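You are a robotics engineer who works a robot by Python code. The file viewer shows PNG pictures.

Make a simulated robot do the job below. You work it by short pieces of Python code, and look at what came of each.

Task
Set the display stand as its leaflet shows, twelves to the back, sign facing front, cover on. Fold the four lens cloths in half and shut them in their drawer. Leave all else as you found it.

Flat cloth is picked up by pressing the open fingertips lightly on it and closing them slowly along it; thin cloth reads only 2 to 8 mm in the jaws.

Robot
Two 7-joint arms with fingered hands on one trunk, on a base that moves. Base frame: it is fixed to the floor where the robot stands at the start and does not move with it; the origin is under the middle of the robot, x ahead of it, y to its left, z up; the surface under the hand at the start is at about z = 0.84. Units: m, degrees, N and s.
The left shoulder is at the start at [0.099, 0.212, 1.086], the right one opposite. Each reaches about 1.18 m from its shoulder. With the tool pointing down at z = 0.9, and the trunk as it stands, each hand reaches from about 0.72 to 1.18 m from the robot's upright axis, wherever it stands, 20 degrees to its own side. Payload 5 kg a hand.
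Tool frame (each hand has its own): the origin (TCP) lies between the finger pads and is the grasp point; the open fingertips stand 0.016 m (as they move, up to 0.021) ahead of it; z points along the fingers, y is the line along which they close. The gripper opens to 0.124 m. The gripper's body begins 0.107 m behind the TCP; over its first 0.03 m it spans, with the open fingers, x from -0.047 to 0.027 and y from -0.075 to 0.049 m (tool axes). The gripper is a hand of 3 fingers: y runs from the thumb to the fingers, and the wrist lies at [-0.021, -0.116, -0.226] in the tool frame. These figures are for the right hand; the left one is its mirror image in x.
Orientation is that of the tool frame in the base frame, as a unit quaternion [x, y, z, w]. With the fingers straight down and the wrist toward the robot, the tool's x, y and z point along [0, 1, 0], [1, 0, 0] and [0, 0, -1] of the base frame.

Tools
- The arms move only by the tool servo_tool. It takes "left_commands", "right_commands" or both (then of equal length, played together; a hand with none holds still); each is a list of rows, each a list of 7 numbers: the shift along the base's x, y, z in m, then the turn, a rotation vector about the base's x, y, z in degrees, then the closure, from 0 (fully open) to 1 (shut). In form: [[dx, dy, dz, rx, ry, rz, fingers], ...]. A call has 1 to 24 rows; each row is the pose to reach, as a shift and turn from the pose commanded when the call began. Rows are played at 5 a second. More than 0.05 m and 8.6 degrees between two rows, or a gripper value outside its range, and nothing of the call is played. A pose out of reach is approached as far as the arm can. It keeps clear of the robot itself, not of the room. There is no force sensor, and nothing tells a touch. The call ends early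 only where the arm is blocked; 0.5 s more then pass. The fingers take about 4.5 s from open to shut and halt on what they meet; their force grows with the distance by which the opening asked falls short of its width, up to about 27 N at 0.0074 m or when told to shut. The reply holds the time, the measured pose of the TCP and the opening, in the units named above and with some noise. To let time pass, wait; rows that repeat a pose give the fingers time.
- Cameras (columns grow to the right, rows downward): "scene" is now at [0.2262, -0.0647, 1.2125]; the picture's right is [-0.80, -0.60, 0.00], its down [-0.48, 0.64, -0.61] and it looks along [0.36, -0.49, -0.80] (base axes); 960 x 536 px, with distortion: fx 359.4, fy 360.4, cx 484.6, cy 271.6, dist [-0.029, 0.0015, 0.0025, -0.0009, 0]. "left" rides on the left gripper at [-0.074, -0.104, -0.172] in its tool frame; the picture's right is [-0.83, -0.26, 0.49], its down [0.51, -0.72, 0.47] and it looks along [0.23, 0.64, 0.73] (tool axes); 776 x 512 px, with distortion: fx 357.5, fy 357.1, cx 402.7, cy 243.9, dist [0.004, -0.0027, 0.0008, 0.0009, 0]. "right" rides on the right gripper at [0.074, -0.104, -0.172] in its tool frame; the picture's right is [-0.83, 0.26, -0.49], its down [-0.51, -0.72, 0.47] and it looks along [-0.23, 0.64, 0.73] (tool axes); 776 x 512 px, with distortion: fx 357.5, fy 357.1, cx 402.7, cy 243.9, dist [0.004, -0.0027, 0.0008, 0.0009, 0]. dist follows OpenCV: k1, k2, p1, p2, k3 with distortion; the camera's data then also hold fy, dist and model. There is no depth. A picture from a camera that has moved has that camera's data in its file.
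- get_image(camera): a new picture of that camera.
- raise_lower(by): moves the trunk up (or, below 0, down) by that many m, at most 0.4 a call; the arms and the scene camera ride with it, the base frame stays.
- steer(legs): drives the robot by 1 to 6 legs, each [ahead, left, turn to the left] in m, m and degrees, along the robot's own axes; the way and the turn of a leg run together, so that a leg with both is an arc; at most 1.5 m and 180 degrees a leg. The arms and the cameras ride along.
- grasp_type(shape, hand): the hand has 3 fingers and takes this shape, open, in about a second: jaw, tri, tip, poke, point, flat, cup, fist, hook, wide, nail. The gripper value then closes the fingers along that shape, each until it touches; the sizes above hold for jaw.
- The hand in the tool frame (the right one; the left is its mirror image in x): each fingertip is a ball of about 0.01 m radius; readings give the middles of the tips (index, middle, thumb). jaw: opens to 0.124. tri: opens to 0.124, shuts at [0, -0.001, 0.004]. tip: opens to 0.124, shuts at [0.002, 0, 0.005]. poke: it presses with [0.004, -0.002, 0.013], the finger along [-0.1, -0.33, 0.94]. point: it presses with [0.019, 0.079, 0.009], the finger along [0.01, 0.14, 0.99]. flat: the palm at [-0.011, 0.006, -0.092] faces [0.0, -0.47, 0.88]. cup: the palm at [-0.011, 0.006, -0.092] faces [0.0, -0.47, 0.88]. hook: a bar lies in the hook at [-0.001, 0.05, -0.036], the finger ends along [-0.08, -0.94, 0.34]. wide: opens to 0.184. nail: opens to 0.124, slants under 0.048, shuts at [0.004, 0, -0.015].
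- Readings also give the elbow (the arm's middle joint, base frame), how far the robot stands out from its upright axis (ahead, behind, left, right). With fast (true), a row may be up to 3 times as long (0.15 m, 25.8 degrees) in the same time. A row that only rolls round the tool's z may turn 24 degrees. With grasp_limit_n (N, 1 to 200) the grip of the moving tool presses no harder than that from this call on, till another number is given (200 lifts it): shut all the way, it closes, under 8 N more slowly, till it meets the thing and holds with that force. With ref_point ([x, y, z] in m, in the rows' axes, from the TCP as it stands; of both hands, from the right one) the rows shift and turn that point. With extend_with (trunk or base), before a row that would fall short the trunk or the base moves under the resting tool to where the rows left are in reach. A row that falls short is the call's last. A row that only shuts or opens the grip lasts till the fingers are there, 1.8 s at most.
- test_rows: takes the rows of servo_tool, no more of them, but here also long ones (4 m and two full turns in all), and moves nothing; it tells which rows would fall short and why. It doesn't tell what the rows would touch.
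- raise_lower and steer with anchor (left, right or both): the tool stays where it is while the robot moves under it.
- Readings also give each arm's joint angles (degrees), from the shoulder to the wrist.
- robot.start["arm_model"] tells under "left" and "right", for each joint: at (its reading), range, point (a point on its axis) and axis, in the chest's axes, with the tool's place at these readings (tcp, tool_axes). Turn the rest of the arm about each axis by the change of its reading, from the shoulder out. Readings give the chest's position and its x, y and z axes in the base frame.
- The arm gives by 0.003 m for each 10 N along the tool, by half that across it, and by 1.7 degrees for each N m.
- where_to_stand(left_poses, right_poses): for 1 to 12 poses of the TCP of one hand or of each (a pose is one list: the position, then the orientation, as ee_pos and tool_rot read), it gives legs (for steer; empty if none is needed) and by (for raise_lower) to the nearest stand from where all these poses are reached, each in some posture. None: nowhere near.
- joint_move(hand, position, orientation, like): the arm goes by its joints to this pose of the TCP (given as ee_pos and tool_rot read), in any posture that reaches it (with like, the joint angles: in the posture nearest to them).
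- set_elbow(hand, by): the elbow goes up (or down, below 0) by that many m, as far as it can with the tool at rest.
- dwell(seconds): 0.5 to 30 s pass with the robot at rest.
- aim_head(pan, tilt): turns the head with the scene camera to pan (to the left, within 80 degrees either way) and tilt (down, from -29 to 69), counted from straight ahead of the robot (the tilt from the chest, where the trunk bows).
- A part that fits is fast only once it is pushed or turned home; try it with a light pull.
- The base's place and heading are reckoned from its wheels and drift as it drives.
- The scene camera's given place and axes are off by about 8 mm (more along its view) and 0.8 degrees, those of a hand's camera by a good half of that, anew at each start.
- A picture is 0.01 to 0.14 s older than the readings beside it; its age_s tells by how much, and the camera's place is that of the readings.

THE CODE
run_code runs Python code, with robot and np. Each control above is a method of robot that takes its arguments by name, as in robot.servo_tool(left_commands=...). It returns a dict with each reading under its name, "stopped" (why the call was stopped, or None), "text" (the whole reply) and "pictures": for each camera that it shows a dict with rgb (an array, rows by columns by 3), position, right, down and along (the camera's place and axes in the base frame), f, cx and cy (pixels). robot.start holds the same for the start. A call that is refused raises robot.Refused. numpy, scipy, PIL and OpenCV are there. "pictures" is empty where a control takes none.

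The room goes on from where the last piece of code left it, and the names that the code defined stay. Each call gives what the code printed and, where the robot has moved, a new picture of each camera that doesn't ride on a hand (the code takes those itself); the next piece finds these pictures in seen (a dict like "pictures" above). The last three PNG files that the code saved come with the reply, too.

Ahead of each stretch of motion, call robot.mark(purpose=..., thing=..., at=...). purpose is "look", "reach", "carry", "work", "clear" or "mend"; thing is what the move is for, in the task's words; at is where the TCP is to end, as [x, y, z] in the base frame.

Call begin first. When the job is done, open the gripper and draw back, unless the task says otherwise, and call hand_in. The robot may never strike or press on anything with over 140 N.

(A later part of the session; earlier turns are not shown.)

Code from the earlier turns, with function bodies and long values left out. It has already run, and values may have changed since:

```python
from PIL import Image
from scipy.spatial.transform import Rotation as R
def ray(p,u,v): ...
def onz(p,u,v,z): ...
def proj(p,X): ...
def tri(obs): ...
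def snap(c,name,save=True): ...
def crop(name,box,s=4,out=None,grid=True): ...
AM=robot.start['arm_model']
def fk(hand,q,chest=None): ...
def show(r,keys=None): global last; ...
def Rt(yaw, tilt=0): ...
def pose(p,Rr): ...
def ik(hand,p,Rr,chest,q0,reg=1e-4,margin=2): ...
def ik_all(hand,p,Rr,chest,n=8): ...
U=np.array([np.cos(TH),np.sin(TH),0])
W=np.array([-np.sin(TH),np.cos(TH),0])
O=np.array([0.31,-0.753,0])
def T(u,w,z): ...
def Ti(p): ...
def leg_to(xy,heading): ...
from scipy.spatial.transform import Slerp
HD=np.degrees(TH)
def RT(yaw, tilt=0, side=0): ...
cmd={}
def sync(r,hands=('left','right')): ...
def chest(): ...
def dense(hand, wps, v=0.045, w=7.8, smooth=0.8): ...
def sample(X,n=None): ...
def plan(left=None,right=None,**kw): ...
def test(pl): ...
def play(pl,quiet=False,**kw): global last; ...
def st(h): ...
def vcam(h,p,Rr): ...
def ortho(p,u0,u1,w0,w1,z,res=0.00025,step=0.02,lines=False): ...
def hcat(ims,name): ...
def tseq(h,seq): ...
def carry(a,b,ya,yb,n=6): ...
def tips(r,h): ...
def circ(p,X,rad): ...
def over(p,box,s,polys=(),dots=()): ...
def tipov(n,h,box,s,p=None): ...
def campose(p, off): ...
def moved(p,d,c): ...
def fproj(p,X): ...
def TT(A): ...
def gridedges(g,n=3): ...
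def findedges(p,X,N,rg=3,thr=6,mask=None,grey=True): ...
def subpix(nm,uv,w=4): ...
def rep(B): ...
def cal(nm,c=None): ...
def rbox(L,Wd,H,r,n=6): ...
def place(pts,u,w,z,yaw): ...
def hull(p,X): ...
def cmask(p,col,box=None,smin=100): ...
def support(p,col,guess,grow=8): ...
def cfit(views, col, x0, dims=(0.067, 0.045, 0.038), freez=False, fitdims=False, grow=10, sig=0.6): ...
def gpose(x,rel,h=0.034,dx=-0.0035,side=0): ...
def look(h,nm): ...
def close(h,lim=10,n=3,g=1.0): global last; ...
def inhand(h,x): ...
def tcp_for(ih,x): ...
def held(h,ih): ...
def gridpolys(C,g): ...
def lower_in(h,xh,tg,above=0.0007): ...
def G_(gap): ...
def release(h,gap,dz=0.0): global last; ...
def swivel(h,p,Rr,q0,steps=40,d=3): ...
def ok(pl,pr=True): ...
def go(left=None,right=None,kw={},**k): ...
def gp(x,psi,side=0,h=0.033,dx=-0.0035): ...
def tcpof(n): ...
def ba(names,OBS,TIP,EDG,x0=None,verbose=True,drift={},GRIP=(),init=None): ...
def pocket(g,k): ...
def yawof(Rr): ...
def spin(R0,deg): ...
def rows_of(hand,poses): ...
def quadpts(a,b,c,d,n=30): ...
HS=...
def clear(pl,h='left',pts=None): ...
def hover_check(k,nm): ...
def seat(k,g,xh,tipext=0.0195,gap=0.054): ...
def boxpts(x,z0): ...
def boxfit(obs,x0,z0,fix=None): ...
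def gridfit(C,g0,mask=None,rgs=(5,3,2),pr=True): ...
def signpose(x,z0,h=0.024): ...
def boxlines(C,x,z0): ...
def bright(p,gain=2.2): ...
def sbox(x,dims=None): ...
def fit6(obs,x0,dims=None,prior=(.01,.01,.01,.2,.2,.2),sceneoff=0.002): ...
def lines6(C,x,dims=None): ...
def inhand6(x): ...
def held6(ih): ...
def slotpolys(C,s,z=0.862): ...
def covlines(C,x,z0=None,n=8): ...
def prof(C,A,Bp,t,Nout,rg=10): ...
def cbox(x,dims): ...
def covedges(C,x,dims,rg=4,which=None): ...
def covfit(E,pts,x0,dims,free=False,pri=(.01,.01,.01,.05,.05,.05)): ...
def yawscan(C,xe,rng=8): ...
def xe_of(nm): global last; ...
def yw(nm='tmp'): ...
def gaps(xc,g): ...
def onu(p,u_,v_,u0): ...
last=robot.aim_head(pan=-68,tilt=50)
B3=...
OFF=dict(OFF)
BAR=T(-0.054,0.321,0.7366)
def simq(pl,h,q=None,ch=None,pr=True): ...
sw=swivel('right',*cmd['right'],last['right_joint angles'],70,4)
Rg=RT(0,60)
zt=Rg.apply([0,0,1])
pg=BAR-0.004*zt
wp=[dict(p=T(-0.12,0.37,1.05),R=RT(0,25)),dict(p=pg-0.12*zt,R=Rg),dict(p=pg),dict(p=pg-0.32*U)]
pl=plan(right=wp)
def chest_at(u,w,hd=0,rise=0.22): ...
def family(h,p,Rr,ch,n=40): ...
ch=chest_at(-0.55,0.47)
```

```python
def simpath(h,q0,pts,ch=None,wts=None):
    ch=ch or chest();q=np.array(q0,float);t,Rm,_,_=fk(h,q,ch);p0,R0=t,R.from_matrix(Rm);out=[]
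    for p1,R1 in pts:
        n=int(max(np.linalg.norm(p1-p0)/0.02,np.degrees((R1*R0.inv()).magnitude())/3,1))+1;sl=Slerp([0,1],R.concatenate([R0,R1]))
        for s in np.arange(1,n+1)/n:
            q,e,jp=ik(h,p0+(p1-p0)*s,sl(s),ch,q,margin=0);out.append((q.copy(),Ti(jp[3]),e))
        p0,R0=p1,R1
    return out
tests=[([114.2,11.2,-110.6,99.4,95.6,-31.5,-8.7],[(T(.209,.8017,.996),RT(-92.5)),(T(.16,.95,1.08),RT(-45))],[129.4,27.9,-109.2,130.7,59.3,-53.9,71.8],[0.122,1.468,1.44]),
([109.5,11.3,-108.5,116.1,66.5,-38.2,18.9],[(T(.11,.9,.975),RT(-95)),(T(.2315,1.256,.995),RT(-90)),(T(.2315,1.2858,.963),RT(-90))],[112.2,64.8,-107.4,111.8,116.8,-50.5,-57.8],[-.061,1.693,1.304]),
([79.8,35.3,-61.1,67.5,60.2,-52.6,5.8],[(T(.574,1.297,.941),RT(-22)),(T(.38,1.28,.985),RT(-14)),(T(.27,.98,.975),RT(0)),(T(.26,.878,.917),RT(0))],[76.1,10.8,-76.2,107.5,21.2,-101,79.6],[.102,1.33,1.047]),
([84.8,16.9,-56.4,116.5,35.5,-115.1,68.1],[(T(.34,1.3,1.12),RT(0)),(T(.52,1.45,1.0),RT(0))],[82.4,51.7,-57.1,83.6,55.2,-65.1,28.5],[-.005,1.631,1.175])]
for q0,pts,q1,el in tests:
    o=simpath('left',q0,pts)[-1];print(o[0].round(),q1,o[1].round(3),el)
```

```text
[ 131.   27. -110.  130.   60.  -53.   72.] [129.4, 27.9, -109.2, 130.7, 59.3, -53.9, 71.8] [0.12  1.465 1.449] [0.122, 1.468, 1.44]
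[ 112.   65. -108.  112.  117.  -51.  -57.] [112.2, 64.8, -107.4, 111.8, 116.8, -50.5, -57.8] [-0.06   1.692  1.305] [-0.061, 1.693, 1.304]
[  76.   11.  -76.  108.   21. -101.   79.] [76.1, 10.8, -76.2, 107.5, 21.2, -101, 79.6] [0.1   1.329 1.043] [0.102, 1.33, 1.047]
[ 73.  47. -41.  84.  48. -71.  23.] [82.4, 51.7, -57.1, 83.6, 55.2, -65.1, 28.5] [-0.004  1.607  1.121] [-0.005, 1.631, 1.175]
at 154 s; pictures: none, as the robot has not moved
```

```python
pm,Rm_=T(-0.13,0.33,0.98),RT(0,30)
fam=family('right',pm,Rm_,chest(),80);fam=[f for f in fam if f[0][1]<90];fam.sort(key=lambda f:(np.sign(f[0][5]),f[0][1]))
for q,el,m in fam[::2]:
    o=simpath('right',q,[(pg-0.12*zt,Rg),(pg,Rg),(pg-0.3*U,Rg)]);Q=np.array([a[0] for a in o]);lo,hi=np.array(AM['right']['range']).T
    print(q.round(),el.round(2),'| err %.4f'%max(a[2] for a in o),'margin',min((Q-lo).min(),(hi-Q).min()).round(),'end',Q[-1].round(),o[-1][1].round(2))
```

```text
[  6.  17.  89. 112.  83. -95. -51.] [-0.41  0.67  0.88] | err 0.0003 margin 5.0 end [   0.   15.  106.   57.  108. -110. -101.] [-0.46  0.69  0.88]
[  17.   18.   94.  112.   76. -106.  -53.] [-0.33  0.67  0.86] | err 0.0003 margin 0.0 end [   5.   16.  113.   57.  100. -115. -100.] [-0.43  0.68  0.88]
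[ -6.  18.  85. 112.  90. -83. -51.] [-0.49  0.67  0.91] | err 0.0003 margin 10.0 end [  -5.   14.   97.   57.  117. -105. -104.] [-0.49  0.7   0.9 ]
[ -7.  18.  84. 112.  91. -82. -51.] [-0.5   0.67  0.91] | err 0.0003 margin 10.0 end [  -5.   14.   96.   57.  118. -105. -104.] [-0.5  0.7  0.9]
[  23.   18.   97.  112.   72. -112.  -55.] [-0.28  0.67  0.86] | err 0.0003 margin 0.0 end [   5.   16.  113.   57.  100. -115. -100.] [-0.43  0.68  0.88]
[  23.   18.   97.  112.   71. -113.  -55.] [-0.28  0.67  0.86] | err 0.0003 margin 0.0 end [   5.   16.  113.   57.  100. -115. -100.] [-0.43  0.68  0.88]
[  24.   18.   97.  112.   71. -113.  -55.] [-0.28  0.67  0.87] | err 0.0003 margin 0.0 end [   5.   16.  113.   57.  100. -115. -100.] [-0.43  0.68  0.88]
[  24.   18.   97.  112.   71. -113.  -55.] [-0.27  0.67  0.87] | err 0.0003 margin 0.0 end [   5.   16.  113.   57.  100. -115. -100.] [-0.43  0.68  0.88]
[-13.  19.  82. 112.  95. -76. -51.] [-0.53  0.66  0.93] | err 0.0003 margin 12.0 end [  -8.   14.   92.   57.  122. -103. -105.] [-0.51  0.7   0.9 ]
[-19.  20.  79. 112.  99. -69. -52.] [-0.57  0.66  0.97] | err 0.0003 margin 15.0 end [ -10.   14.   88.   57.  127. -100. -107.] [-0.53  0.7   0.91]
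[-24.  21.  77. 112. 103. -64. -53.] [-0.6   0.65  0.99] | err 0.0003 margin 16.0 end [ -12.   14.   85.   57.  130.  -99. -108.] [-0.54  0.7   0.92]
[-27.  21.  76. 112. 105. -62. -54.] [-0.61  0.65  1.01] | err 0.0003 margin 17.0 end [ -13.   14.   83.   57.  132.  -98. -109.] [-0.55  0.7   0.92]
[-29.  22.  75. 112. 107. -59. -54.] [-0.62  0.64  1.02] | err 0.0003 margin 18.0 end [ -14.   14.   82.   57.  134.  -97. -109.] [-0.55  0.7   0.93]
[-34.  23.  74. 112. 110. -55. -56.] [-0.64  0.63  1.05] | err 0.0003 margin 19.0 end [ -16.   14.   79.   57.  136.  -96. -111.] [-0.56  0.7   0.94]
[-41.  25.  72. 112. 117. -48. -60.] [-0.66  0.62  1.1 ] | err 0.0003 margin 21.0 end [ -18.   15.   75.   57.  141.  -94. -113.] [-0.57  0.7   0.95]
[-45.  26.  71. 112. 121. -45. -62.] [-0.67  0.61  1.12] | err 0.0003 margin 21.0 end [ -20.   15.   72.   57.  143.  -94. -114.] [-0.58  0.69  0.95]
[-49.  28.  69. 112. 126. -41. -66.] [-0.67  0.6   1.15] | err 0.0003 margin 18.0 end [ -21.   16.   70.   57.  146.  -93. -115.] [-0.59  0.69  0.96]
[ -8.  18.  84. 112. -88.  81. 129.] [-0.5   0.67  0.91] | err 0.0003 margin 10.0 end [ -6.  14.  96.  57. -61. 105.  76.] [-0.5  0.7  0.9]
[-29.  22.  76. 112. -74.  60. 126.] [-0.62  0.64  1.02] | err 0.0003 margin 18.0 end [-14.  14.  82.  57. -47.  97.  71.] [-0.55  0.7   0.93]
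[-63.  33.  66. 112. -30.  31.  96.] [-0.68  0.57  1.25] | err 0.0003 margin 8.0 end [-28.  19.  58.  57. -20.  89.  58.] [-0.61  0.67  1.  ]
[-64.  33.  66. 112. -29.  31.  95.] [-0.68  0.56  1.25] | err 0.0003 margin 7.0 end [-28.  19.  58.  57. -20.  89.  58.] [-0.61  0.67  1.  ]
[-64.  33.  66. 112. -29.  31.  95.] [-0.68  0.56  1.25] | err 0.0003 margin 7.0 end [-28.  19.  57.  57. -20.  89.  58.] [-0.61  0.67  1.  ]
[-64.  33.  66. 112. -29.  31.  95.] [-0.68  0.56  1.25] | err 0.0003 margin 7.0 end [-28.  19.  57.  57. -20.  89.  58.] [-0.62  0.67  1.  ]
[-64.  33.  66. 112. -29.  31.  95.] [-0.68  0.56  1.25] | err 0.0003 margin 7.0 end [-28.  19.  57.  57. -19.  89.  58.] [-0.62  0.67  1.  ]
[168.  56.  98. 112.  95.  92.  12.] [-0.17  0.43  1.5 ] | err 0.0003 margin 0.0 end [148. 115. 130.  57.  80. 115.  14.] [-0.47  0.43  1.15]
at 154 s; pictures: none, as the robot has not moved
```

```python
q0=np.array(last['right_joint angles'])
def sweep(h,q0,q1,pr=False):
    hs=HS.copy();hs[:,0]*=-1 if h=='right' else 1;a=fk(h,q0,chest())[0];b=fk(h,q1,chest())[0];dev=0;low=9;rows=[]
    for s in np.linspace(0,1,21):
        t,Rm,jp,_=fk(h,q0+(q1-q0)*s,chest());k=np.clip((t-a)@(b-a)/((b-a)@(b-a)),0,1);dev=max(dev,np.linalg.norm(t-a-k*(b-a)))
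        Sx=np.r_[np.c_[t+hs[:,:3]@Rm.T,hs[:,3]],[[*(jp[5]+(jp[3]-jp[5])*f),0.07] for f in(0.3,0.6,1)]]
        for x_ in Sx:
            q=Ti(x_[:3])
            if q[0]+x_[3]>-0.02: low=min(low,q[2]-x_[3])
        rows.append((Ti(t).round(2),Ti(jp[3]).round(2),Rm[:,2].round(1)))
    if pr:
        for r_ in rows[::2]:print('   ',*r_)
    return round(dev,2),round(low,2)
for P_,R_ in ((pm,Rm_),(T(-0.16,0.3,1.0),RT(0,45)),(T(-0.1,0.25,1.05),RT(0,15))):
    fam=[f for f in family('right',P_,R_,chest(),50) if f[0][1]<90 and f[0][5]<0];fam.sort(key=lambda f:f[0][0]);print(Ti(P_))
    for q,el,m in fam[::max(1,len(fam)//5)]:print('  ',q.round(),el.round(2),sweep('right',q0,q))
```

```text
[-0.13  0.33  0.98]
   [-61.  32.  67. 112. 146. -33. -81.] [-0.68  0.57  1.24] (np.float64(0.33), np.float64(0.82))
   [-45.  26.  70. 112. 122. -44. -63.] [-0.67  0.61  1.13] (np.float64(0.29), np.float64(0.88))
   [ -5.  18.  85. 112.  90. -84. -51.] [-0.48  0.67  0.9 ] (np.float64(0.23), np.float64(0.96))
   [ -1.  18.  87. 112.  88. -88. -51.] [-0.46  0.67  0.89] (np.float64(0.23), np.float64(0.96))
   [  12.   18.   92.  112.   79. -101.  -52.] [-0.37  0.67  0.87] (np.float64(0.25), np.float64(0.98))
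   [  22.   18.   96.  112.   73. -111.  -55.] [-0.29  0.67  0.86] (np.float64(0.27), np.float64(1.05))
[-0.16  0.3   1.  ]
   [-25.  19.  79. 104. 123. -62. -70.] [-0.61  0.66  0.99] (np.float64(0.24), np.float64(0.95))
   [ -7.  17.  88. 104. 107. -79. -61.] [-0.5   0.68  0.91] (np.float64(0.23), np.float64(1.0))
   [  4.  17.  94. 104.  98. -90. -59.] [-0.42  0.67  0.88] (np.float64(0.25), np.float64(1.03))
   [  26.   21.  106.  104.   81. -113.  -59.] [-0.26  0.65  0.87] (np.float64(0.32), np.float64(1.09))
   [  26.   21.  106.  104.   81. -113.  -59.] [-0.26  0.65  0.88] (np.float64(0.32), np.float64(1.09))
[-0.1   0.25  1.05]
   [-60.  43.  81. 103. 118. -49. -47.] [-0.62  0.5   1.25] (np.float64(0.28), np.float64(0.89))
   [-49.  41.  81. 103. 109. -57. -43.] [-0.61  0.51  1.18] (np.float64(0.26), np.float64(0.94))
   [-20.  38.  82. 103.  89. -81. -39.] [-0.52  0.53  1.03] (np.float64(0.23), np.float64(1.01))
   [  1.  36.  84. 103.  76. -99. -41.] [-0.41  0.54  0.96] (np.float64(0.23), np.float64(1.03))
   [  11.   35.   85.  103.   69. -107.  -44.] [-0.35  0.55  0.94] (np.float64(0.25), np.float64(1.04))
   [  17.   35.   86.  103.   65. -112.  -46.] [-0.32  0.55  0.94] (np.float64(0.26), np.float64(1.05))
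at 154 s; pictures: none, as the robot has not moved
```

```python
robot.mark(purpose='reach',thing='drawer for the lens cloths',at=pg.tolist())
done=False
for P_,R_,like in ((T(-0.16,0.3,1.0),RT(0,45),[-15,18,84,104,114,-72,-64]),(T(-0.13,0.33,0.98),RT(0,30),[-13,19,82,112,95,-76,-51]),(T(-0.1,0.25,1.05),RT(0,15),[-20,38,82,103,89,-81,-39])):
    try:
        r=robot.joint_move(hand='right',position=P_.tolist(),orientation=R_.as_quat().tolist(),like=like);last=r;sync(r,['right']);print(r['stopped'],[l for l in r['text'].split('\n') if l.split(':')[0] not in r]);st('right');done=True;break
    except robot.Refused as e: print('refused',e)
```

```text
None []
right t 162.2 T [-0.1598  0.3     1.0003] cmd [-0.1598  0.3     1.0003] yaw 0.3 rot err 0.0 gap 0.1238 q [-28.9, 20.0, 77.0, 103.5, 126.6, -58.8, -71.9] elb [-0.623   0.6558  1.015 ]
at 162 s; pictures: scene
```

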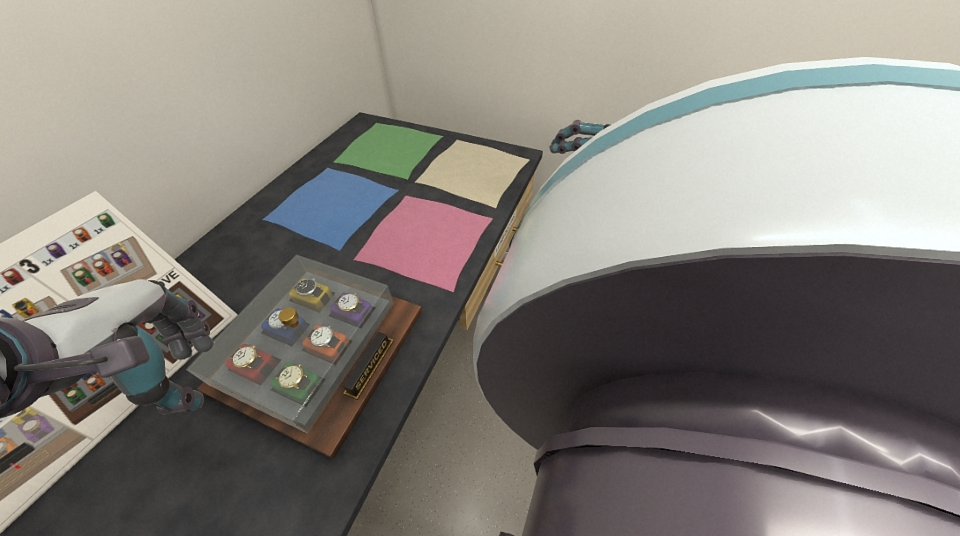

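```python
Rg=RT(0,62);zt=Rg.apply([0,0,1]);pg=BAR-0.004*zt+0.003*W
go(right=[dict(p=pg-0.14*zt+[0,0,0.02],R=Rg,g=G_(0.04),v=0.03),dict(p=pg-0.05*zt,v=0.02)],kw=dict(grasp_limit_n=25))
C=look('right','r2')
h1,h2=B3['X']['h1'],B3['X']['h2'];hb=np.array([h1,h1-0.038*U,h2-0.036*U,h2])
over(bright(C,1.3),(0,0,776,512),2,[fproj(C,hb)]+[circ(C,X,0.009) for X in tips(last,'right')]).save('a.png')
```

```text
right t 165.2 T [-0.1019  0.3241  0.7615] cmd [-0.1017  0.324   0.762 ] yaw -1.0 rot err 0.5 gap 0.0392 q [-3.8, 12.7, 68.0, 75.0, 130.7, -74.0, -104.3] elb [-0.4735  0.7136  0.8831]
at 165 s; pictures: scene, a.png
```

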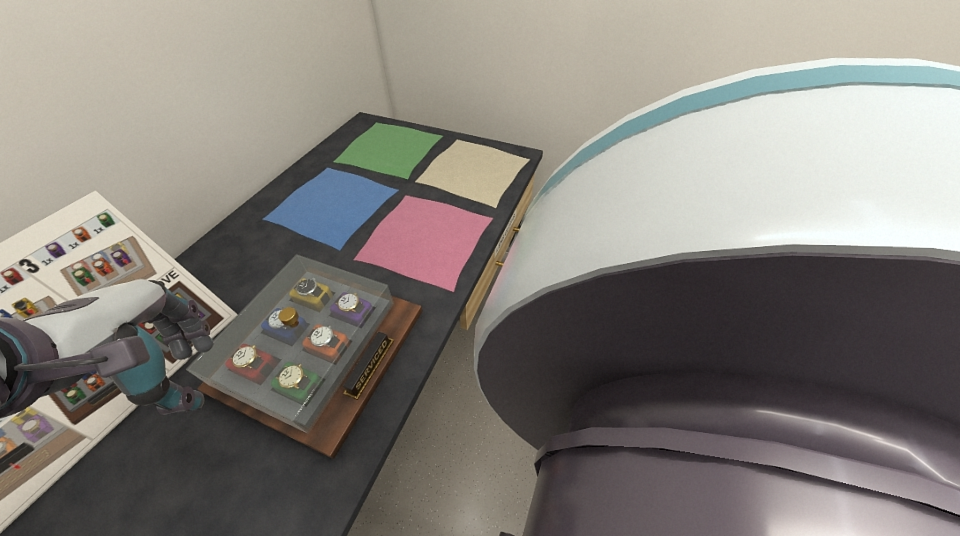

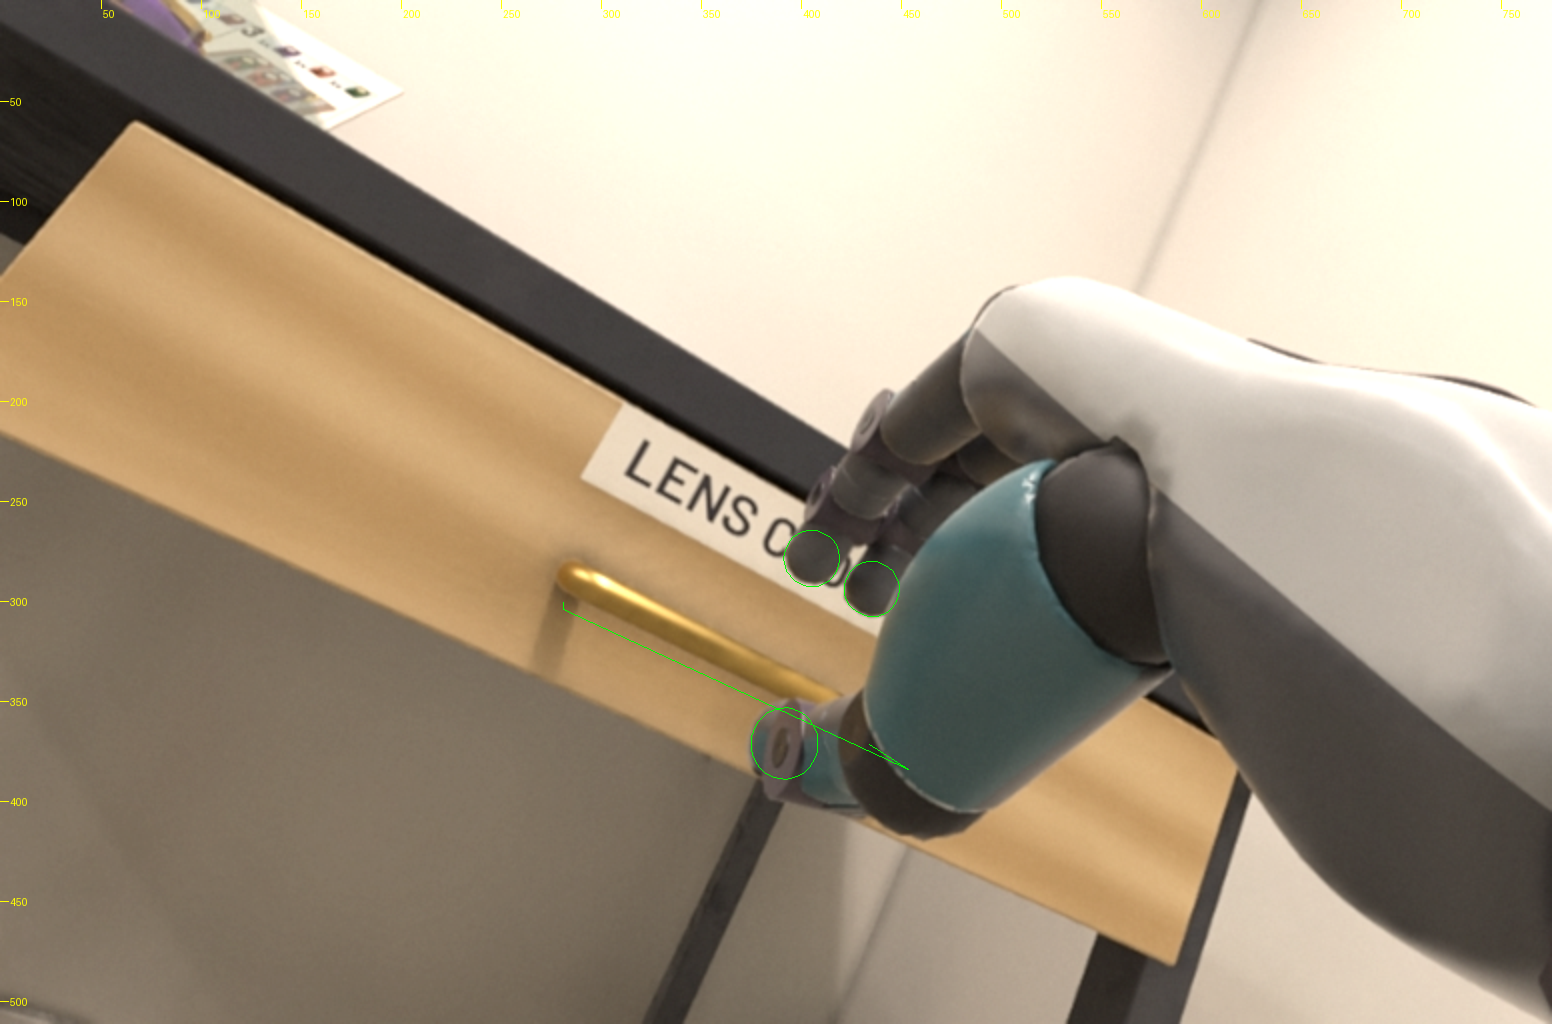

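```python
S0=B3['C']['s0'];S17=B3['C']['s17']
def plane(Cc,a,b):
    n=np.cross(ray(Cc,*a),ray(Cc,*b));n/=np.linalg.norm(n);return n,n@Cc['position']
n1,d1=plane(C,(300,294),(400,342));n2,d2=plane(S0,(522,278.5),(565,250))
for w in (0.28,0.36):
    X=np.linalg.solve(np.array([n1,n2,W]),[d1,d2,(O+w*W)@W]);print('bar',Ti(X))
for nm,o in [('BR',[(C,586,482),(S0,622.5,205)]),('h1',[(C,284,285),(S0,499,270),(S17,495.3,262)]),('labelBL',[(C,290,238),(S0,491.5,262.3),(S17,493.5,257)])]:
    X,e=tri(o);print(nm,Ti(X),e)
print('TL',onu(C,67,60,-0.018),'TR',onu(C,623,377,-0.018),'BR',onu(C,586,482,-0.018),'table top edge',onu(C,250,121,-0.02),'under',onu(C,250,157,-0.02))
```

```text
bar [-0.0585  0.28    0.7488]
bar [-0.0577  0.36    0.7464]
BR [-0.0278  0.0737  0.7136] [[-0.6, -0.1], [0.3, -0.0]]
h1 [-0.0187  0.3953  0.744 ] [[-2.4, 1.1], [-0.8, -0.8], [0.8, -0.4]]
labelBL [-0.018   0.4099  0.7768] [[-3.1, 0.7], [-0.2, -1.6], [0.8, 0.0]]
TL [-0.018   0.5891  0.8098] TR [-0.018   0.0578  0.8188] BR [-0.018   0.0613  0.7124] table top edge [-0.02    0.477   0.8402] under [-0.02    0.463   0.8163]
at 165 s; pictures: none, as the robot has not moved
```

```python
BAR=T(-0.058,0.326,0.747);pg=BAR-0.003*zt
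go(right=[dict(p=pg-0.02*zt,v=0.018),dict(p=pg,v=0.012,g=G_(0.034))])
r=close('right',25,1)
C=look('right','r3')
over(bright(C,1.3),(230,170,530,440),4,[circ(C,X,0.009) for X in tips(last,'right')]).save('a.png')
```

```text
right t 166.7 T [-0.0607  0.3259  0.7479] cmd [-0.0606  0.326   0.7484] yaw -1.0 rot err 0.5 gap 0.0346 q [-1.1, 13.5, 65.3, 73.5, 129.5, -71.8, -105.8] elb [-0.45    0.7083  0.876 ]
 close t 168.8 gap 0.0068 [[0.0081, 0.0112, 0.0051], [-0.0151, 0.0117, 0.0039], [0.0001, -0.0141, 0.0031]]
at 169 s; pictures: scene, a.png
```

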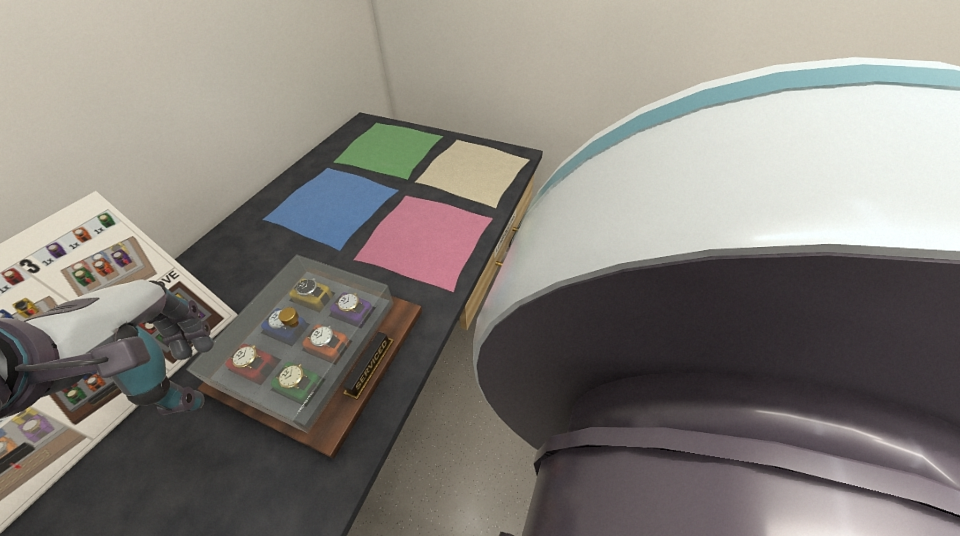

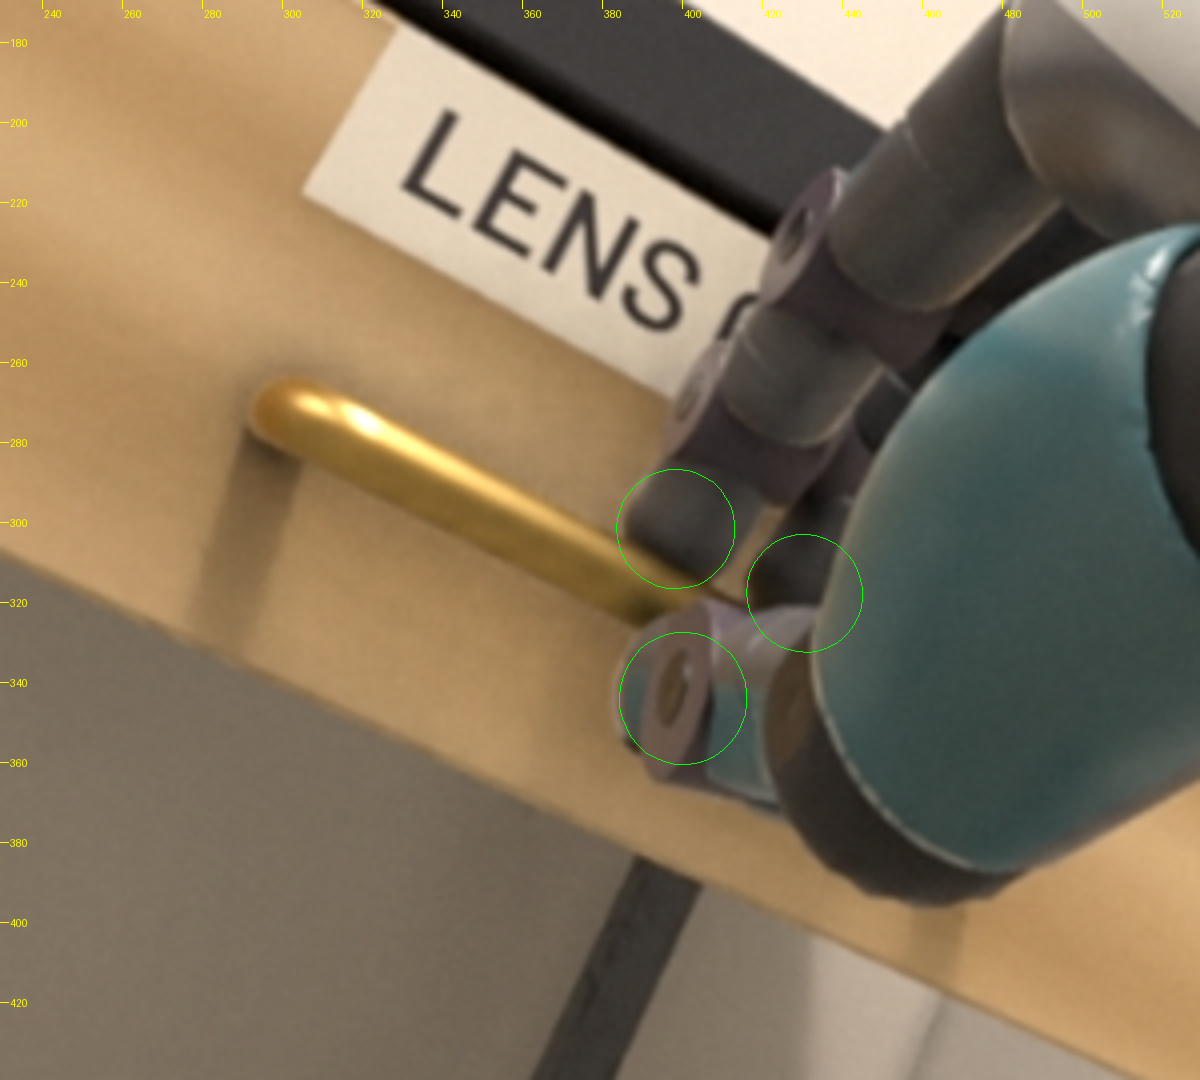

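```python
p0,R0=cmd['right'];DA=U-0.0117*W;pstart=p0.copy()
robot.mark(purpose='work',thing='drawer for the lens cloths',at=(p0-0.28*DA).tolist())
go(right=[dict(p=p0-0.015*DA,v=0.008),dict(p=p0-0.2*DA,v=0.02)],smooth=1.0)
print(last['right_fingertips'])
C=look('right','r4');S=look('scene','s18')
Image.fromarray(C['rgb']).save('a.png')
over(bright(S,1.3),(400,140,600,380),5).save('b.png')
```

```text
right t 171.9 T [-0.2602  0.3275  0.7487] cmd [-0.2606  0.3283  0.7484] yaw -1.0 rot err 0.5 gap 0.0065 q [-11.9, 11.9, 74.6, 66.8, 136.5, -86.9, -108.0] elb [-0.535   0.72    0.9131]
[[0.0081, 0.0112, 0.0051], [-0.0154, 0.0111, 0.0033], [0.0001, -0.0141, 0.0031]]
at 172 s; pictures: scene, a.png, b.png
```

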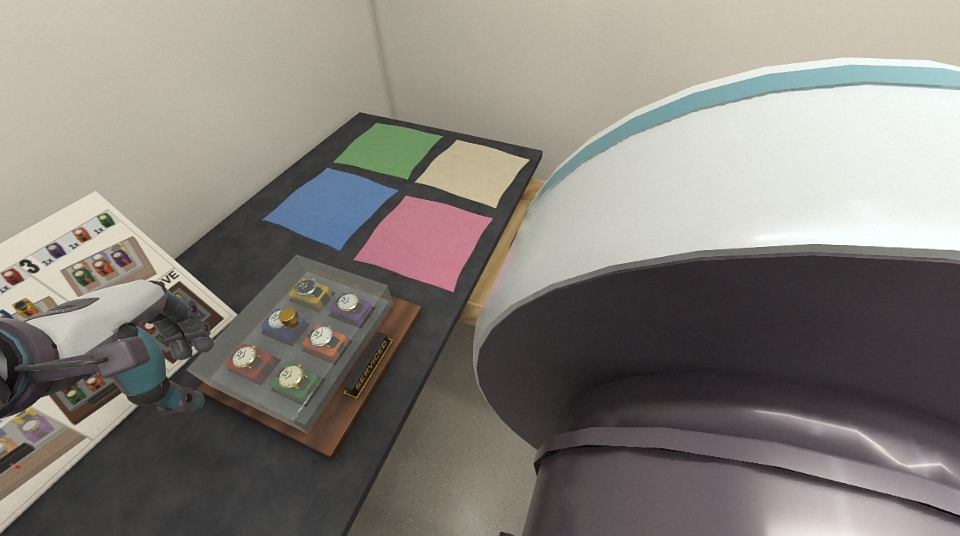

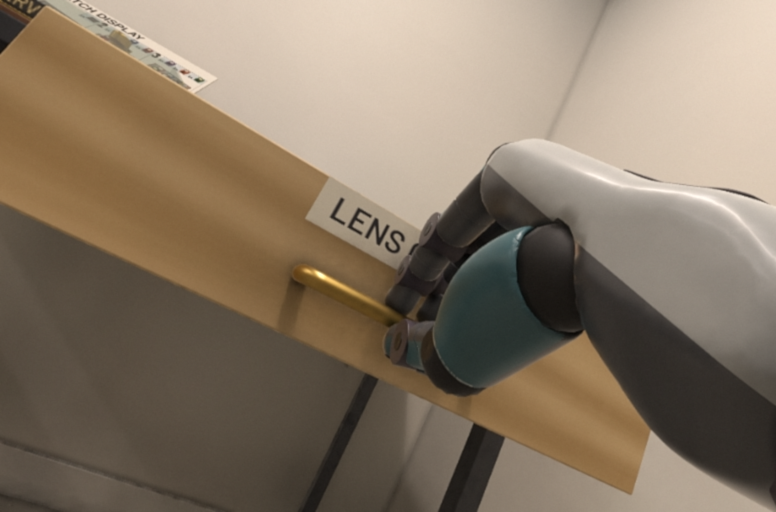

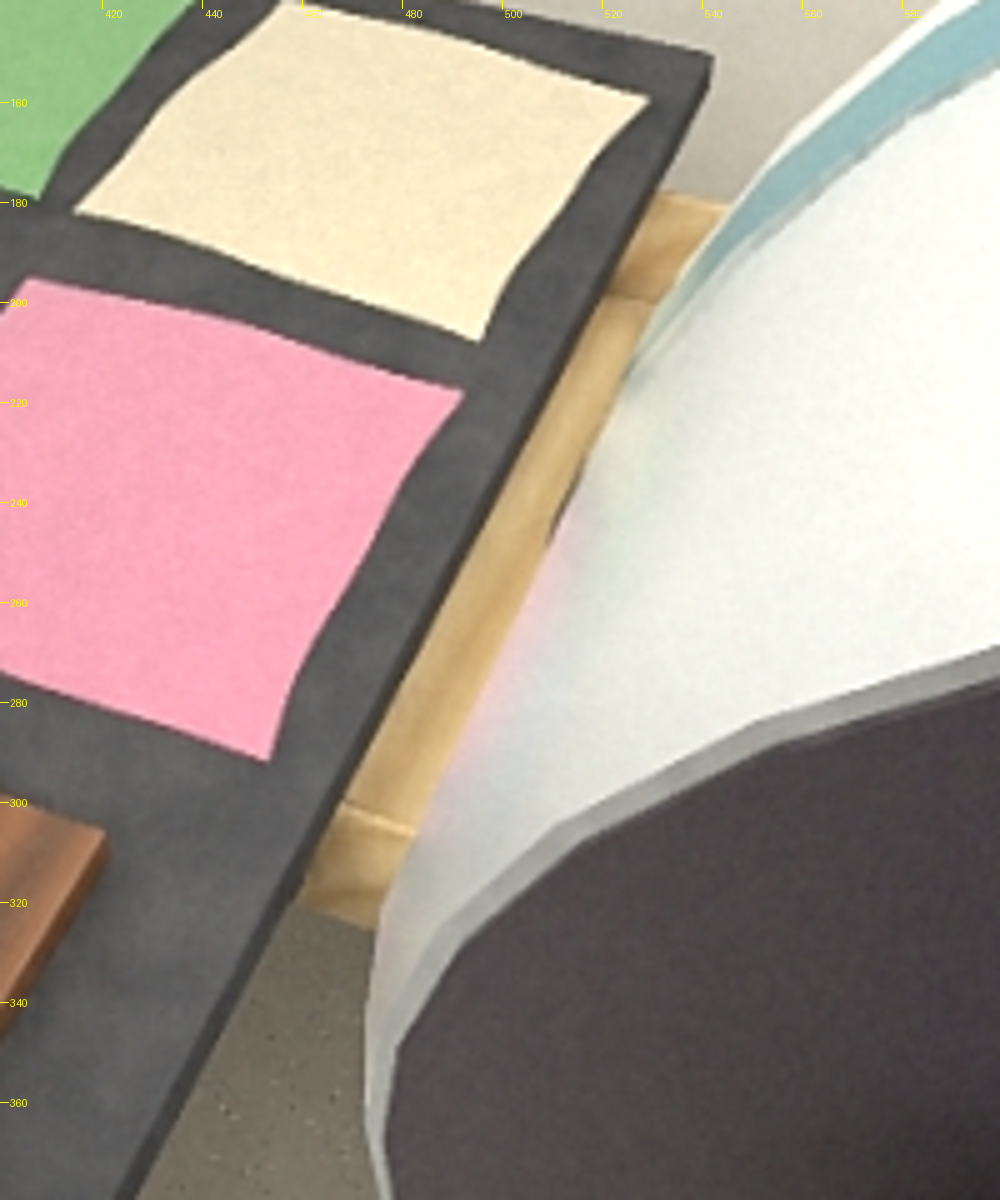

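```python
import inspect
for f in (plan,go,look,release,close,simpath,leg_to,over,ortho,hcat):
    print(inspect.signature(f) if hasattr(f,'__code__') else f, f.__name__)
print(Ti(np.array(last['right']['ee_pos'])) if 'right' in last and isinstance(last['right'],dict) else list(last.keys()))
Cs=look('scene','s19'); Cr=look('right','r19')
```

```text
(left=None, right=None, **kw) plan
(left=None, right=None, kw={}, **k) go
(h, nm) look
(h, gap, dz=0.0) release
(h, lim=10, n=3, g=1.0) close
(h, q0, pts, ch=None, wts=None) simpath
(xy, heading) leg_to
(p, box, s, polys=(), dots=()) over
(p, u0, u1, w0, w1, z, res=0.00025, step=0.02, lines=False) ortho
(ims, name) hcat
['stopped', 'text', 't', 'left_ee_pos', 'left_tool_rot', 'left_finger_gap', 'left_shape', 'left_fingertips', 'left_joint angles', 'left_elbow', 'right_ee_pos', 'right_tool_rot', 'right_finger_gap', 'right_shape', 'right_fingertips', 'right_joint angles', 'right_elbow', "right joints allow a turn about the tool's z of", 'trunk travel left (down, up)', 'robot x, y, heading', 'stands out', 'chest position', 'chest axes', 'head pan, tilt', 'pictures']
at 172 s; pictures: none, as the robot has not moved
```

View /workdir/runs/start0/s19.png

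```text
The path /workdir/runs/start0/s19.png does not exist. Please provide a valid path.
```

View /workdir/runs/start0/r19.png

```text
The path /workdir/runs/start0/r19.png does not exist. Please provide a valid path.
```

```python
from PIL import Image, ImageDraw
Image.fromarray(Cs['rgb']).save('a.png'); Image.fromarray(Cr['rgb']).save('b.png')
print(st('right')); print(st('left'))
```

```text
right t 171.9 T [-0.2602  0.3275  0.7487] cmd [-0.2606  0.3283  0.7484] yaw -1.0 rot err 0.5 gap 0.0065 q [-11.9, 11.9, 74.6, 66.8, 136.5, -86.9, -108.0] elb [-0.535   0.72    0.9131]
None
left t 171.9 T [0.1599 0.9494 1.0797] cmd [0.16 0.95 1.08] yaw -45.1 rot err 0.3 gap 0.0504 q [129.3, 27.8, -109.4, 130.6, 59.3, -53.8, 71.6] elb [0.122  1.4678 1.4409]
None
at 172 s; pictures: a.png, b.png
```

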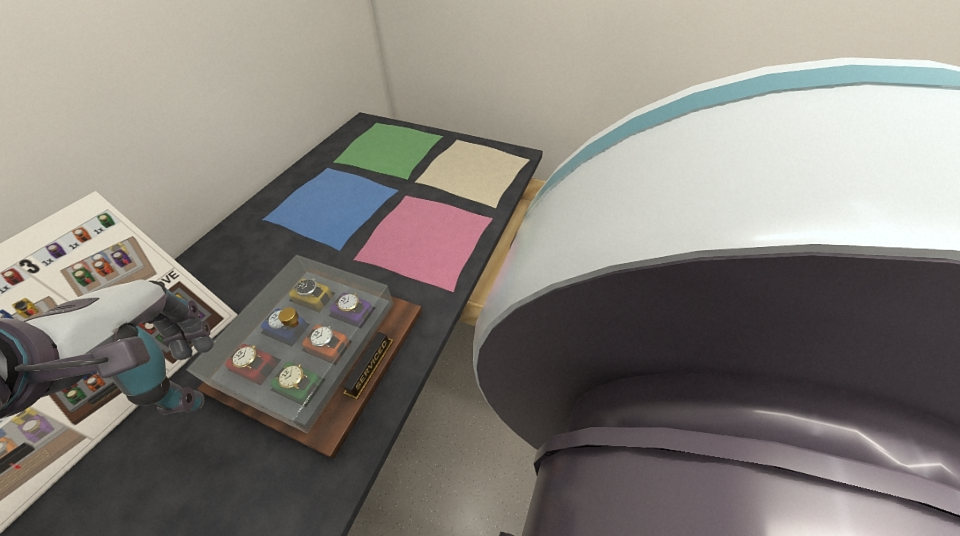

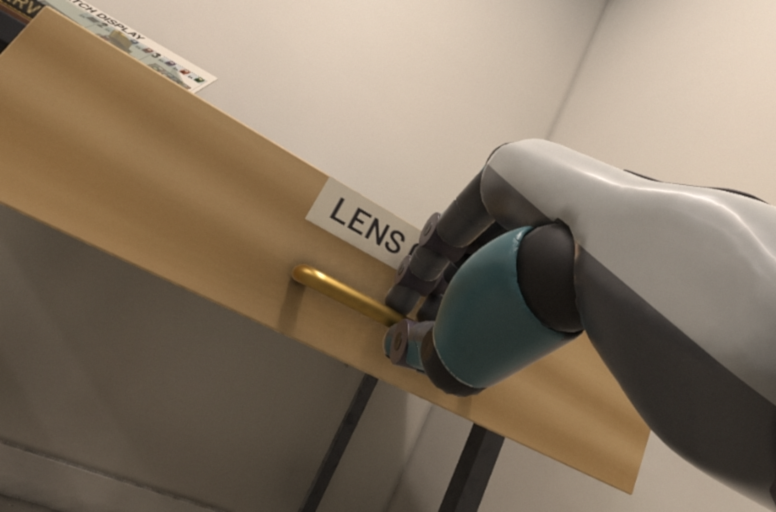

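```python
print(pstart, DA, cmd['right'])
tg=pstart-0.28*DA
robot.mark(purpose='work',thing='lens cloth drawer',at=[float(x) for x in tg])
pl=plan(right=[dict(p=tg,R=RT(0,62),g=1.0,v=0.012)])
print(ok(pl)); simq(pl,'right')
print({k:len(v) for k,v in pl.items()} if isinstance(pl,dict) else type(pl))
```

```text
[ 0.34616405 -0.4233844   0.74840841] [ 0.95393783 -0.30023244  0.        ] (array([ 0.15537648, -0.36333791,  0.74840841]), Rotation.from_matrix(array([[ 2.89031797e-01,  4.49434281e-01,  8.45262946e-01],
                            [ 9.57319498e-01, -1.35692209e-01, -2.55199929e-01],
                            [ 1.11022302e-16,  8.82947593e-01, -4.69471563e-01]])))
True
   [ -12.   12.   75.   67.  136.  -87. -108.] [-0.54  0.72  0.91] 0.0001
   [ -13.   12.   75.   66.  137.  -88. -109.] [-0.54  0.72  0.92] 0.0002
   [ -13.   12.   75.   65.  137.  -89. -109.] [-0.54  0.72  0.92] 0.0002
   [ -14.   12.   76.   64.  137.  -90. -109.] [-0.55  0.72  0.92] 0.0002
   [ -14.   12.   76.   63.  138.  -91. -109.] [-0.55  0.72  0.92] 0.0003
   [ -15.   12.   77.   62.  138.  -92. -110.] [-0.55  0.71  0.93] 0.0003
   [ -15.   13.   77.   61.  138.  -93. -110.] [-0.56  0.71  0.93] 0.0003
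   [ -16.   13.   77.   60.  139.  -94. -110.] [-0.56  0.71  0.93] 0.0003
   [ -16.   13.   77.   60.  139.  -94. -110.] [-0.56  0.71  0.93] 0.0001
   [ -16.   13.   77.   60.  139.  -94. -110.] [-0.56  0.71  0.93] 0.0001
{'right': 9}
at 172 s; pictures: scene
```

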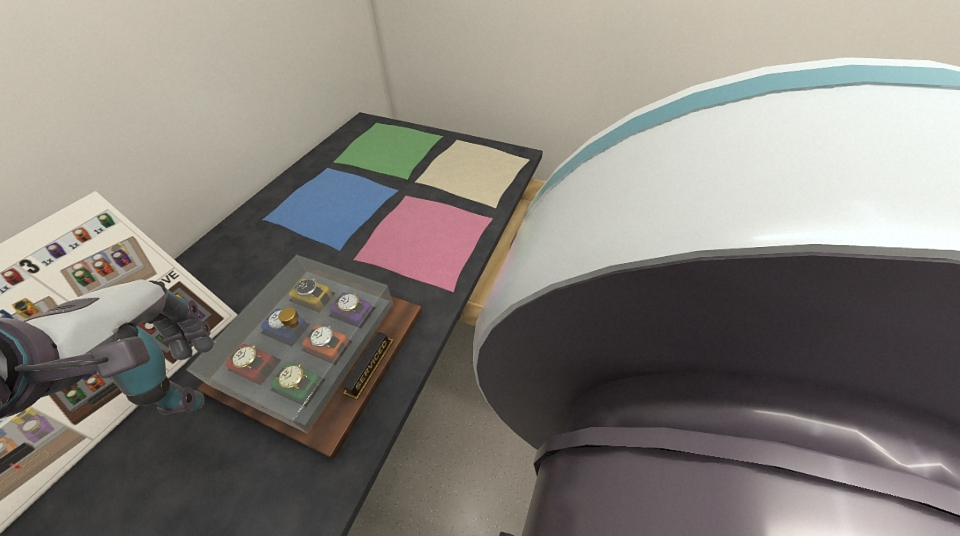

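```python
r=play(pl); st('right')
Cr=look('right','r20'); Image.fromarray(Cr['rgb']).save('b.png')
print(last['stands out'])
```

```text
right t 174.2 T [-0.3403  0.33    0.7482] cmd [-0.3406  0.3293  0.7484] yaw -1.0 rot err 0.5 gap 0.0 q [-15.8, 12.7, 77.3, 60.4, 139.1, -94.1, -109.8] elb [-0.562   0.7129  0.9321]
right t 174.2 T [-0.3403  0.33    0.7482] cmd [-0.3406  0.3293  0.7484] yaw -1.0 rot err 0.5 gap 0.0 q [-15.8, 12.7, 77.3, 60.4, 139.1, -94.1, -109.8] elb [-0.562   0.7129  0.9321]
[0.58, 0.33, 0.49, 0.8]
at 174 s; pictures: scene, b.png
```

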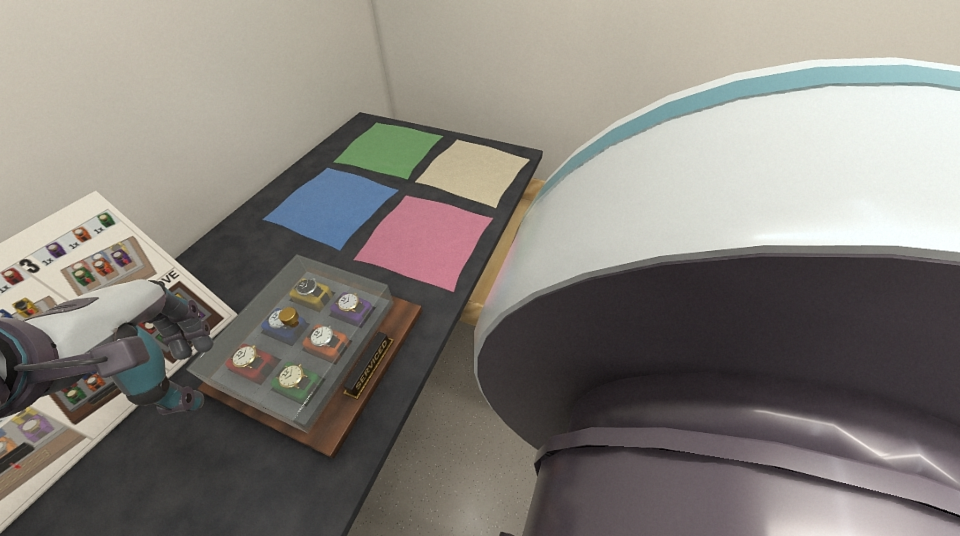

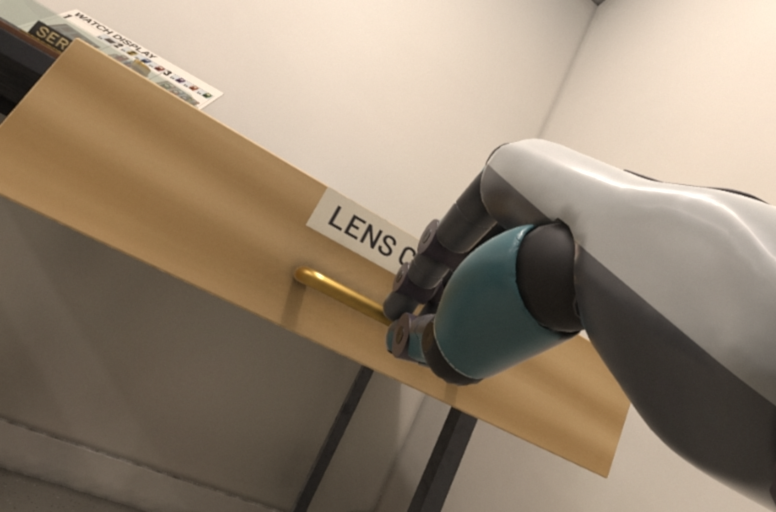

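```python
C19=cal('r19'); C20=cal('r20')
def onw(C,px,py,w0):
    o=np.array(C['position']); d=ray(C,px,py)
    a=Ti(o); b=Ti(o+d)-a
    return a+b*(w0-a[1])/b[1]
for nm,C,pts in (('19',C19,[(45,5),(633,492),(320,178),(305,217)]),('20',C20,[(78,40),(607,477),(327,187),(306,223)])):
    print(nm,'cam',Ti(np.array(C['position'])).round(3))
    print(onw(C,*pts[0],0.59).round(3), onw(C,*pts[1],0.06).round(3))
    for u0 in (-0.22,-0.28,-0.29,-0.30):
        print(u0,[np.round(onu(C,*p,u0),3) for p in pts])
```

```text
19 cam [-0.46   0.403  0.738]
[-0.217  0.59   0.809] [-0.216  0.06   0.714]
-0.22 [array([-0.22 ,  0.588,  0.808]), array([-0.22 ,  0.065,  0.715]), array([-0.22 ,  0.414,  0.806]), array([-0.22 ,  0.409,  0.778])]
-0.28 [array([-0.28 ,  0.542,  0.791]), array([-0.28,  0.15,  0.72]), array([-0.28 ,  0.411,  0.789]), array([-0.28 ,  0.408,  0.768])]
-0.29 [array([-0.29 ,  0.534,  0.788]), array([-0.29 ,  0.164,  0.721]), array([-0.29 ,  0.411,  0.786]), array([-0.29 ,  0.407,  0.766])]
-0.3 [array([-0.3  ,  0.526,  0.785]), array([-0.3  ,  0.178,  0.722]), array([-0.3  ,  0.41 ,  0.783]), array([-0.3  ,  0.407,  0.764])]
20 cam [-0.54   0.406  0.737]
[-0.268  0.59   0.809] [-0.269  0.06   0.713]
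-0.22 [array([-0.22 ,  0.623,  0.822]), array([-0.22 , -0.002,  0.708]), array([-0.22 ,  0.411,  0.825]), array([-0.22 ,  0.41 ,  0.787])]
-0.28 [array([-0.28 ,  0.582,  0.806]), array([-0.28 ,  0.074,  0.714]), array([-0.28 ,  0.41 ,  0.808]), array([-0.28 ,  0.41 ,  0.778])]
-0.29 [array([-0.29 ,  0.575,  0.803]), array([-0.29 ,  0.087,  0.715]), array([-0.29 ,  0.41 ,  0.806]), array([-0.29 ,  0.409,  0.776])]
-0.3 [array([-0.3  ,  0.569,  0.801]), array([-0.3  ,  0.1  ,  0.716]), array([-0.3  ,  0.41 ,  0.803]), array([-0.3  ,  0.409,  0.774])]
at 174 s; pictures: none, as the robot has not moved
```

```python
print(tips(last,'left'), tips(last,'right'))
for h in ('left','right'):
    Rr=cmd[h][1]; print(h,last[h+'_finger_gap'],[np.round(Rr.inv().apply(np.array(t)-np.array(last[h+'_ee_pos'])),4) for t in tips(last,h)])
am=robot.start['arm_model']
print(type(am['right']), am['right'].keys() if isinstance(am['right'],dict) else None)
print(am['right'])
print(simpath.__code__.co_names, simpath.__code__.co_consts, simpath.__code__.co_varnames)
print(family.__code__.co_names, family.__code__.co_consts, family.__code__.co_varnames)
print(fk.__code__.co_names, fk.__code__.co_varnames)
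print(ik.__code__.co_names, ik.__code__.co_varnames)
print(chest()); print(chest_at(-0.55,0.42))
print(fk('right',last['right_joint angles'],chest()))
```

```text
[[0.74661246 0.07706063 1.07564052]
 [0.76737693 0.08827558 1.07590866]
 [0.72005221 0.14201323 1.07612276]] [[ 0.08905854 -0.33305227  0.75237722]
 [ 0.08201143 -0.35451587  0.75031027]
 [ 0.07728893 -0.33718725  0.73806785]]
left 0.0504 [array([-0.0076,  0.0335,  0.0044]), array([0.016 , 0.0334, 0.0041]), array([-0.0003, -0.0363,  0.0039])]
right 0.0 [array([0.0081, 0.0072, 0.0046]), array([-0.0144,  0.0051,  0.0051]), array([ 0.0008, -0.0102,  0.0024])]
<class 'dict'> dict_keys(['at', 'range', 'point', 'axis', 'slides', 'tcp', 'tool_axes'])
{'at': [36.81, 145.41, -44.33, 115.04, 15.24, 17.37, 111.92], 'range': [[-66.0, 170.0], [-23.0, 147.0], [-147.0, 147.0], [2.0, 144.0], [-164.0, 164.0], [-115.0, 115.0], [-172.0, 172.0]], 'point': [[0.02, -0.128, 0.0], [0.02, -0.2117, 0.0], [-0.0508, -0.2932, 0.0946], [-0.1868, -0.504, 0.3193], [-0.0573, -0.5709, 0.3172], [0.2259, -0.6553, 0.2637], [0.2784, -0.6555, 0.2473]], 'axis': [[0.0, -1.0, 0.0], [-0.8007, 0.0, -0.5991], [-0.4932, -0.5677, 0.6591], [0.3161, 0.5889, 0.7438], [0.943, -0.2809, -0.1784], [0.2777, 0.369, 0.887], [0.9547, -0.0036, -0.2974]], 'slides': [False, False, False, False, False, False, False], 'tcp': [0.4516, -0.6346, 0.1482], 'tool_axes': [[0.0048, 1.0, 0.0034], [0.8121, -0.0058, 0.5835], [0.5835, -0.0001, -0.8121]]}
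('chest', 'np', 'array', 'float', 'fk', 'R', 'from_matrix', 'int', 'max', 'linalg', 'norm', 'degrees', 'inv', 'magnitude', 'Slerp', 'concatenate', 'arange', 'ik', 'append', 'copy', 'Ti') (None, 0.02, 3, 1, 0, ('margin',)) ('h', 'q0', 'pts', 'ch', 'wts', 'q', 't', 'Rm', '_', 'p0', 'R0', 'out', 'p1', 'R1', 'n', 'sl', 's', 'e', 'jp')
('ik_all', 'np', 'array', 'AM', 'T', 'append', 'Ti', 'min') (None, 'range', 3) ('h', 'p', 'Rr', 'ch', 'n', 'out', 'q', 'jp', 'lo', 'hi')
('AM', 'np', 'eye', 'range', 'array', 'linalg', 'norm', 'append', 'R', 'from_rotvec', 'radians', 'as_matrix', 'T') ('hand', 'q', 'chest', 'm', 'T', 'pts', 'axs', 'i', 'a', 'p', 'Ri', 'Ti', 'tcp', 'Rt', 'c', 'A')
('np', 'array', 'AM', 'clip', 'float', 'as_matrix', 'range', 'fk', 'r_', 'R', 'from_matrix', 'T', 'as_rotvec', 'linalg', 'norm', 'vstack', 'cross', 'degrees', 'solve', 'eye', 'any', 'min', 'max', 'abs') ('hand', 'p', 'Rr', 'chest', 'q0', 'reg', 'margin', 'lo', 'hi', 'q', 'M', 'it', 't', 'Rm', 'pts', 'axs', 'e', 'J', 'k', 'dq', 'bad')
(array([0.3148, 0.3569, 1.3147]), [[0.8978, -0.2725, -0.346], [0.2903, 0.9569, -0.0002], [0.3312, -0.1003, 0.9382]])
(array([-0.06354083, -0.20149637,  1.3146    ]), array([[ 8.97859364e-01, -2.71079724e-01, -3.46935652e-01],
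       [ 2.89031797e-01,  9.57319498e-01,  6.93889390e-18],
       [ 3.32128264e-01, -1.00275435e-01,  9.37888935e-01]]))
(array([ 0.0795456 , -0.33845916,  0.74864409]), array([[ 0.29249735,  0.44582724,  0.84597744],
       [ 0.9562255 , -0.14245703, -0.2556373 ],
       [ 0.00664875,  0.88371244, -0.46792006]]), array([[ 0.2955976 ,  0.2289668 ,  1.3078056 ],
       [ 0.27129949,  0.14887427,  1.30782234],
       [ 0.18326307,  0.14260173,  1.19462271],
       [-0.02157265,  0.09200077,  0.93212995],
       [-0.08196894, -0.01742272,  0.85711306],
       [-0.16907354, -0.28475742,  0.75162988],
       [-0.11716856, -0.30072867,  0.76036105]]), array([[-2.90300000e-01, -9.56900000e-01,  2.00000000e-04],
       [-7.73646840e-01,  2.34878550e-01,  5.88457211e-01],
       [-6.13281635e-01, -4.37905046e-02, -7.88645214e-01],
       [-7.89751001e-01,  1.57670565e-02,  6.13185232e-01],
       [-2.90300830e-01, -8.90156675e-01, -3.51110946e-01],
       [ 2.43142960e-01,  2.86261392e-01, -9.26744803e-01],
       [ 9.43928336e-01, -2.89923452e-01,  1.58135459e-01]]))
at 174 s; pictures: none, as the robot has not moved
```

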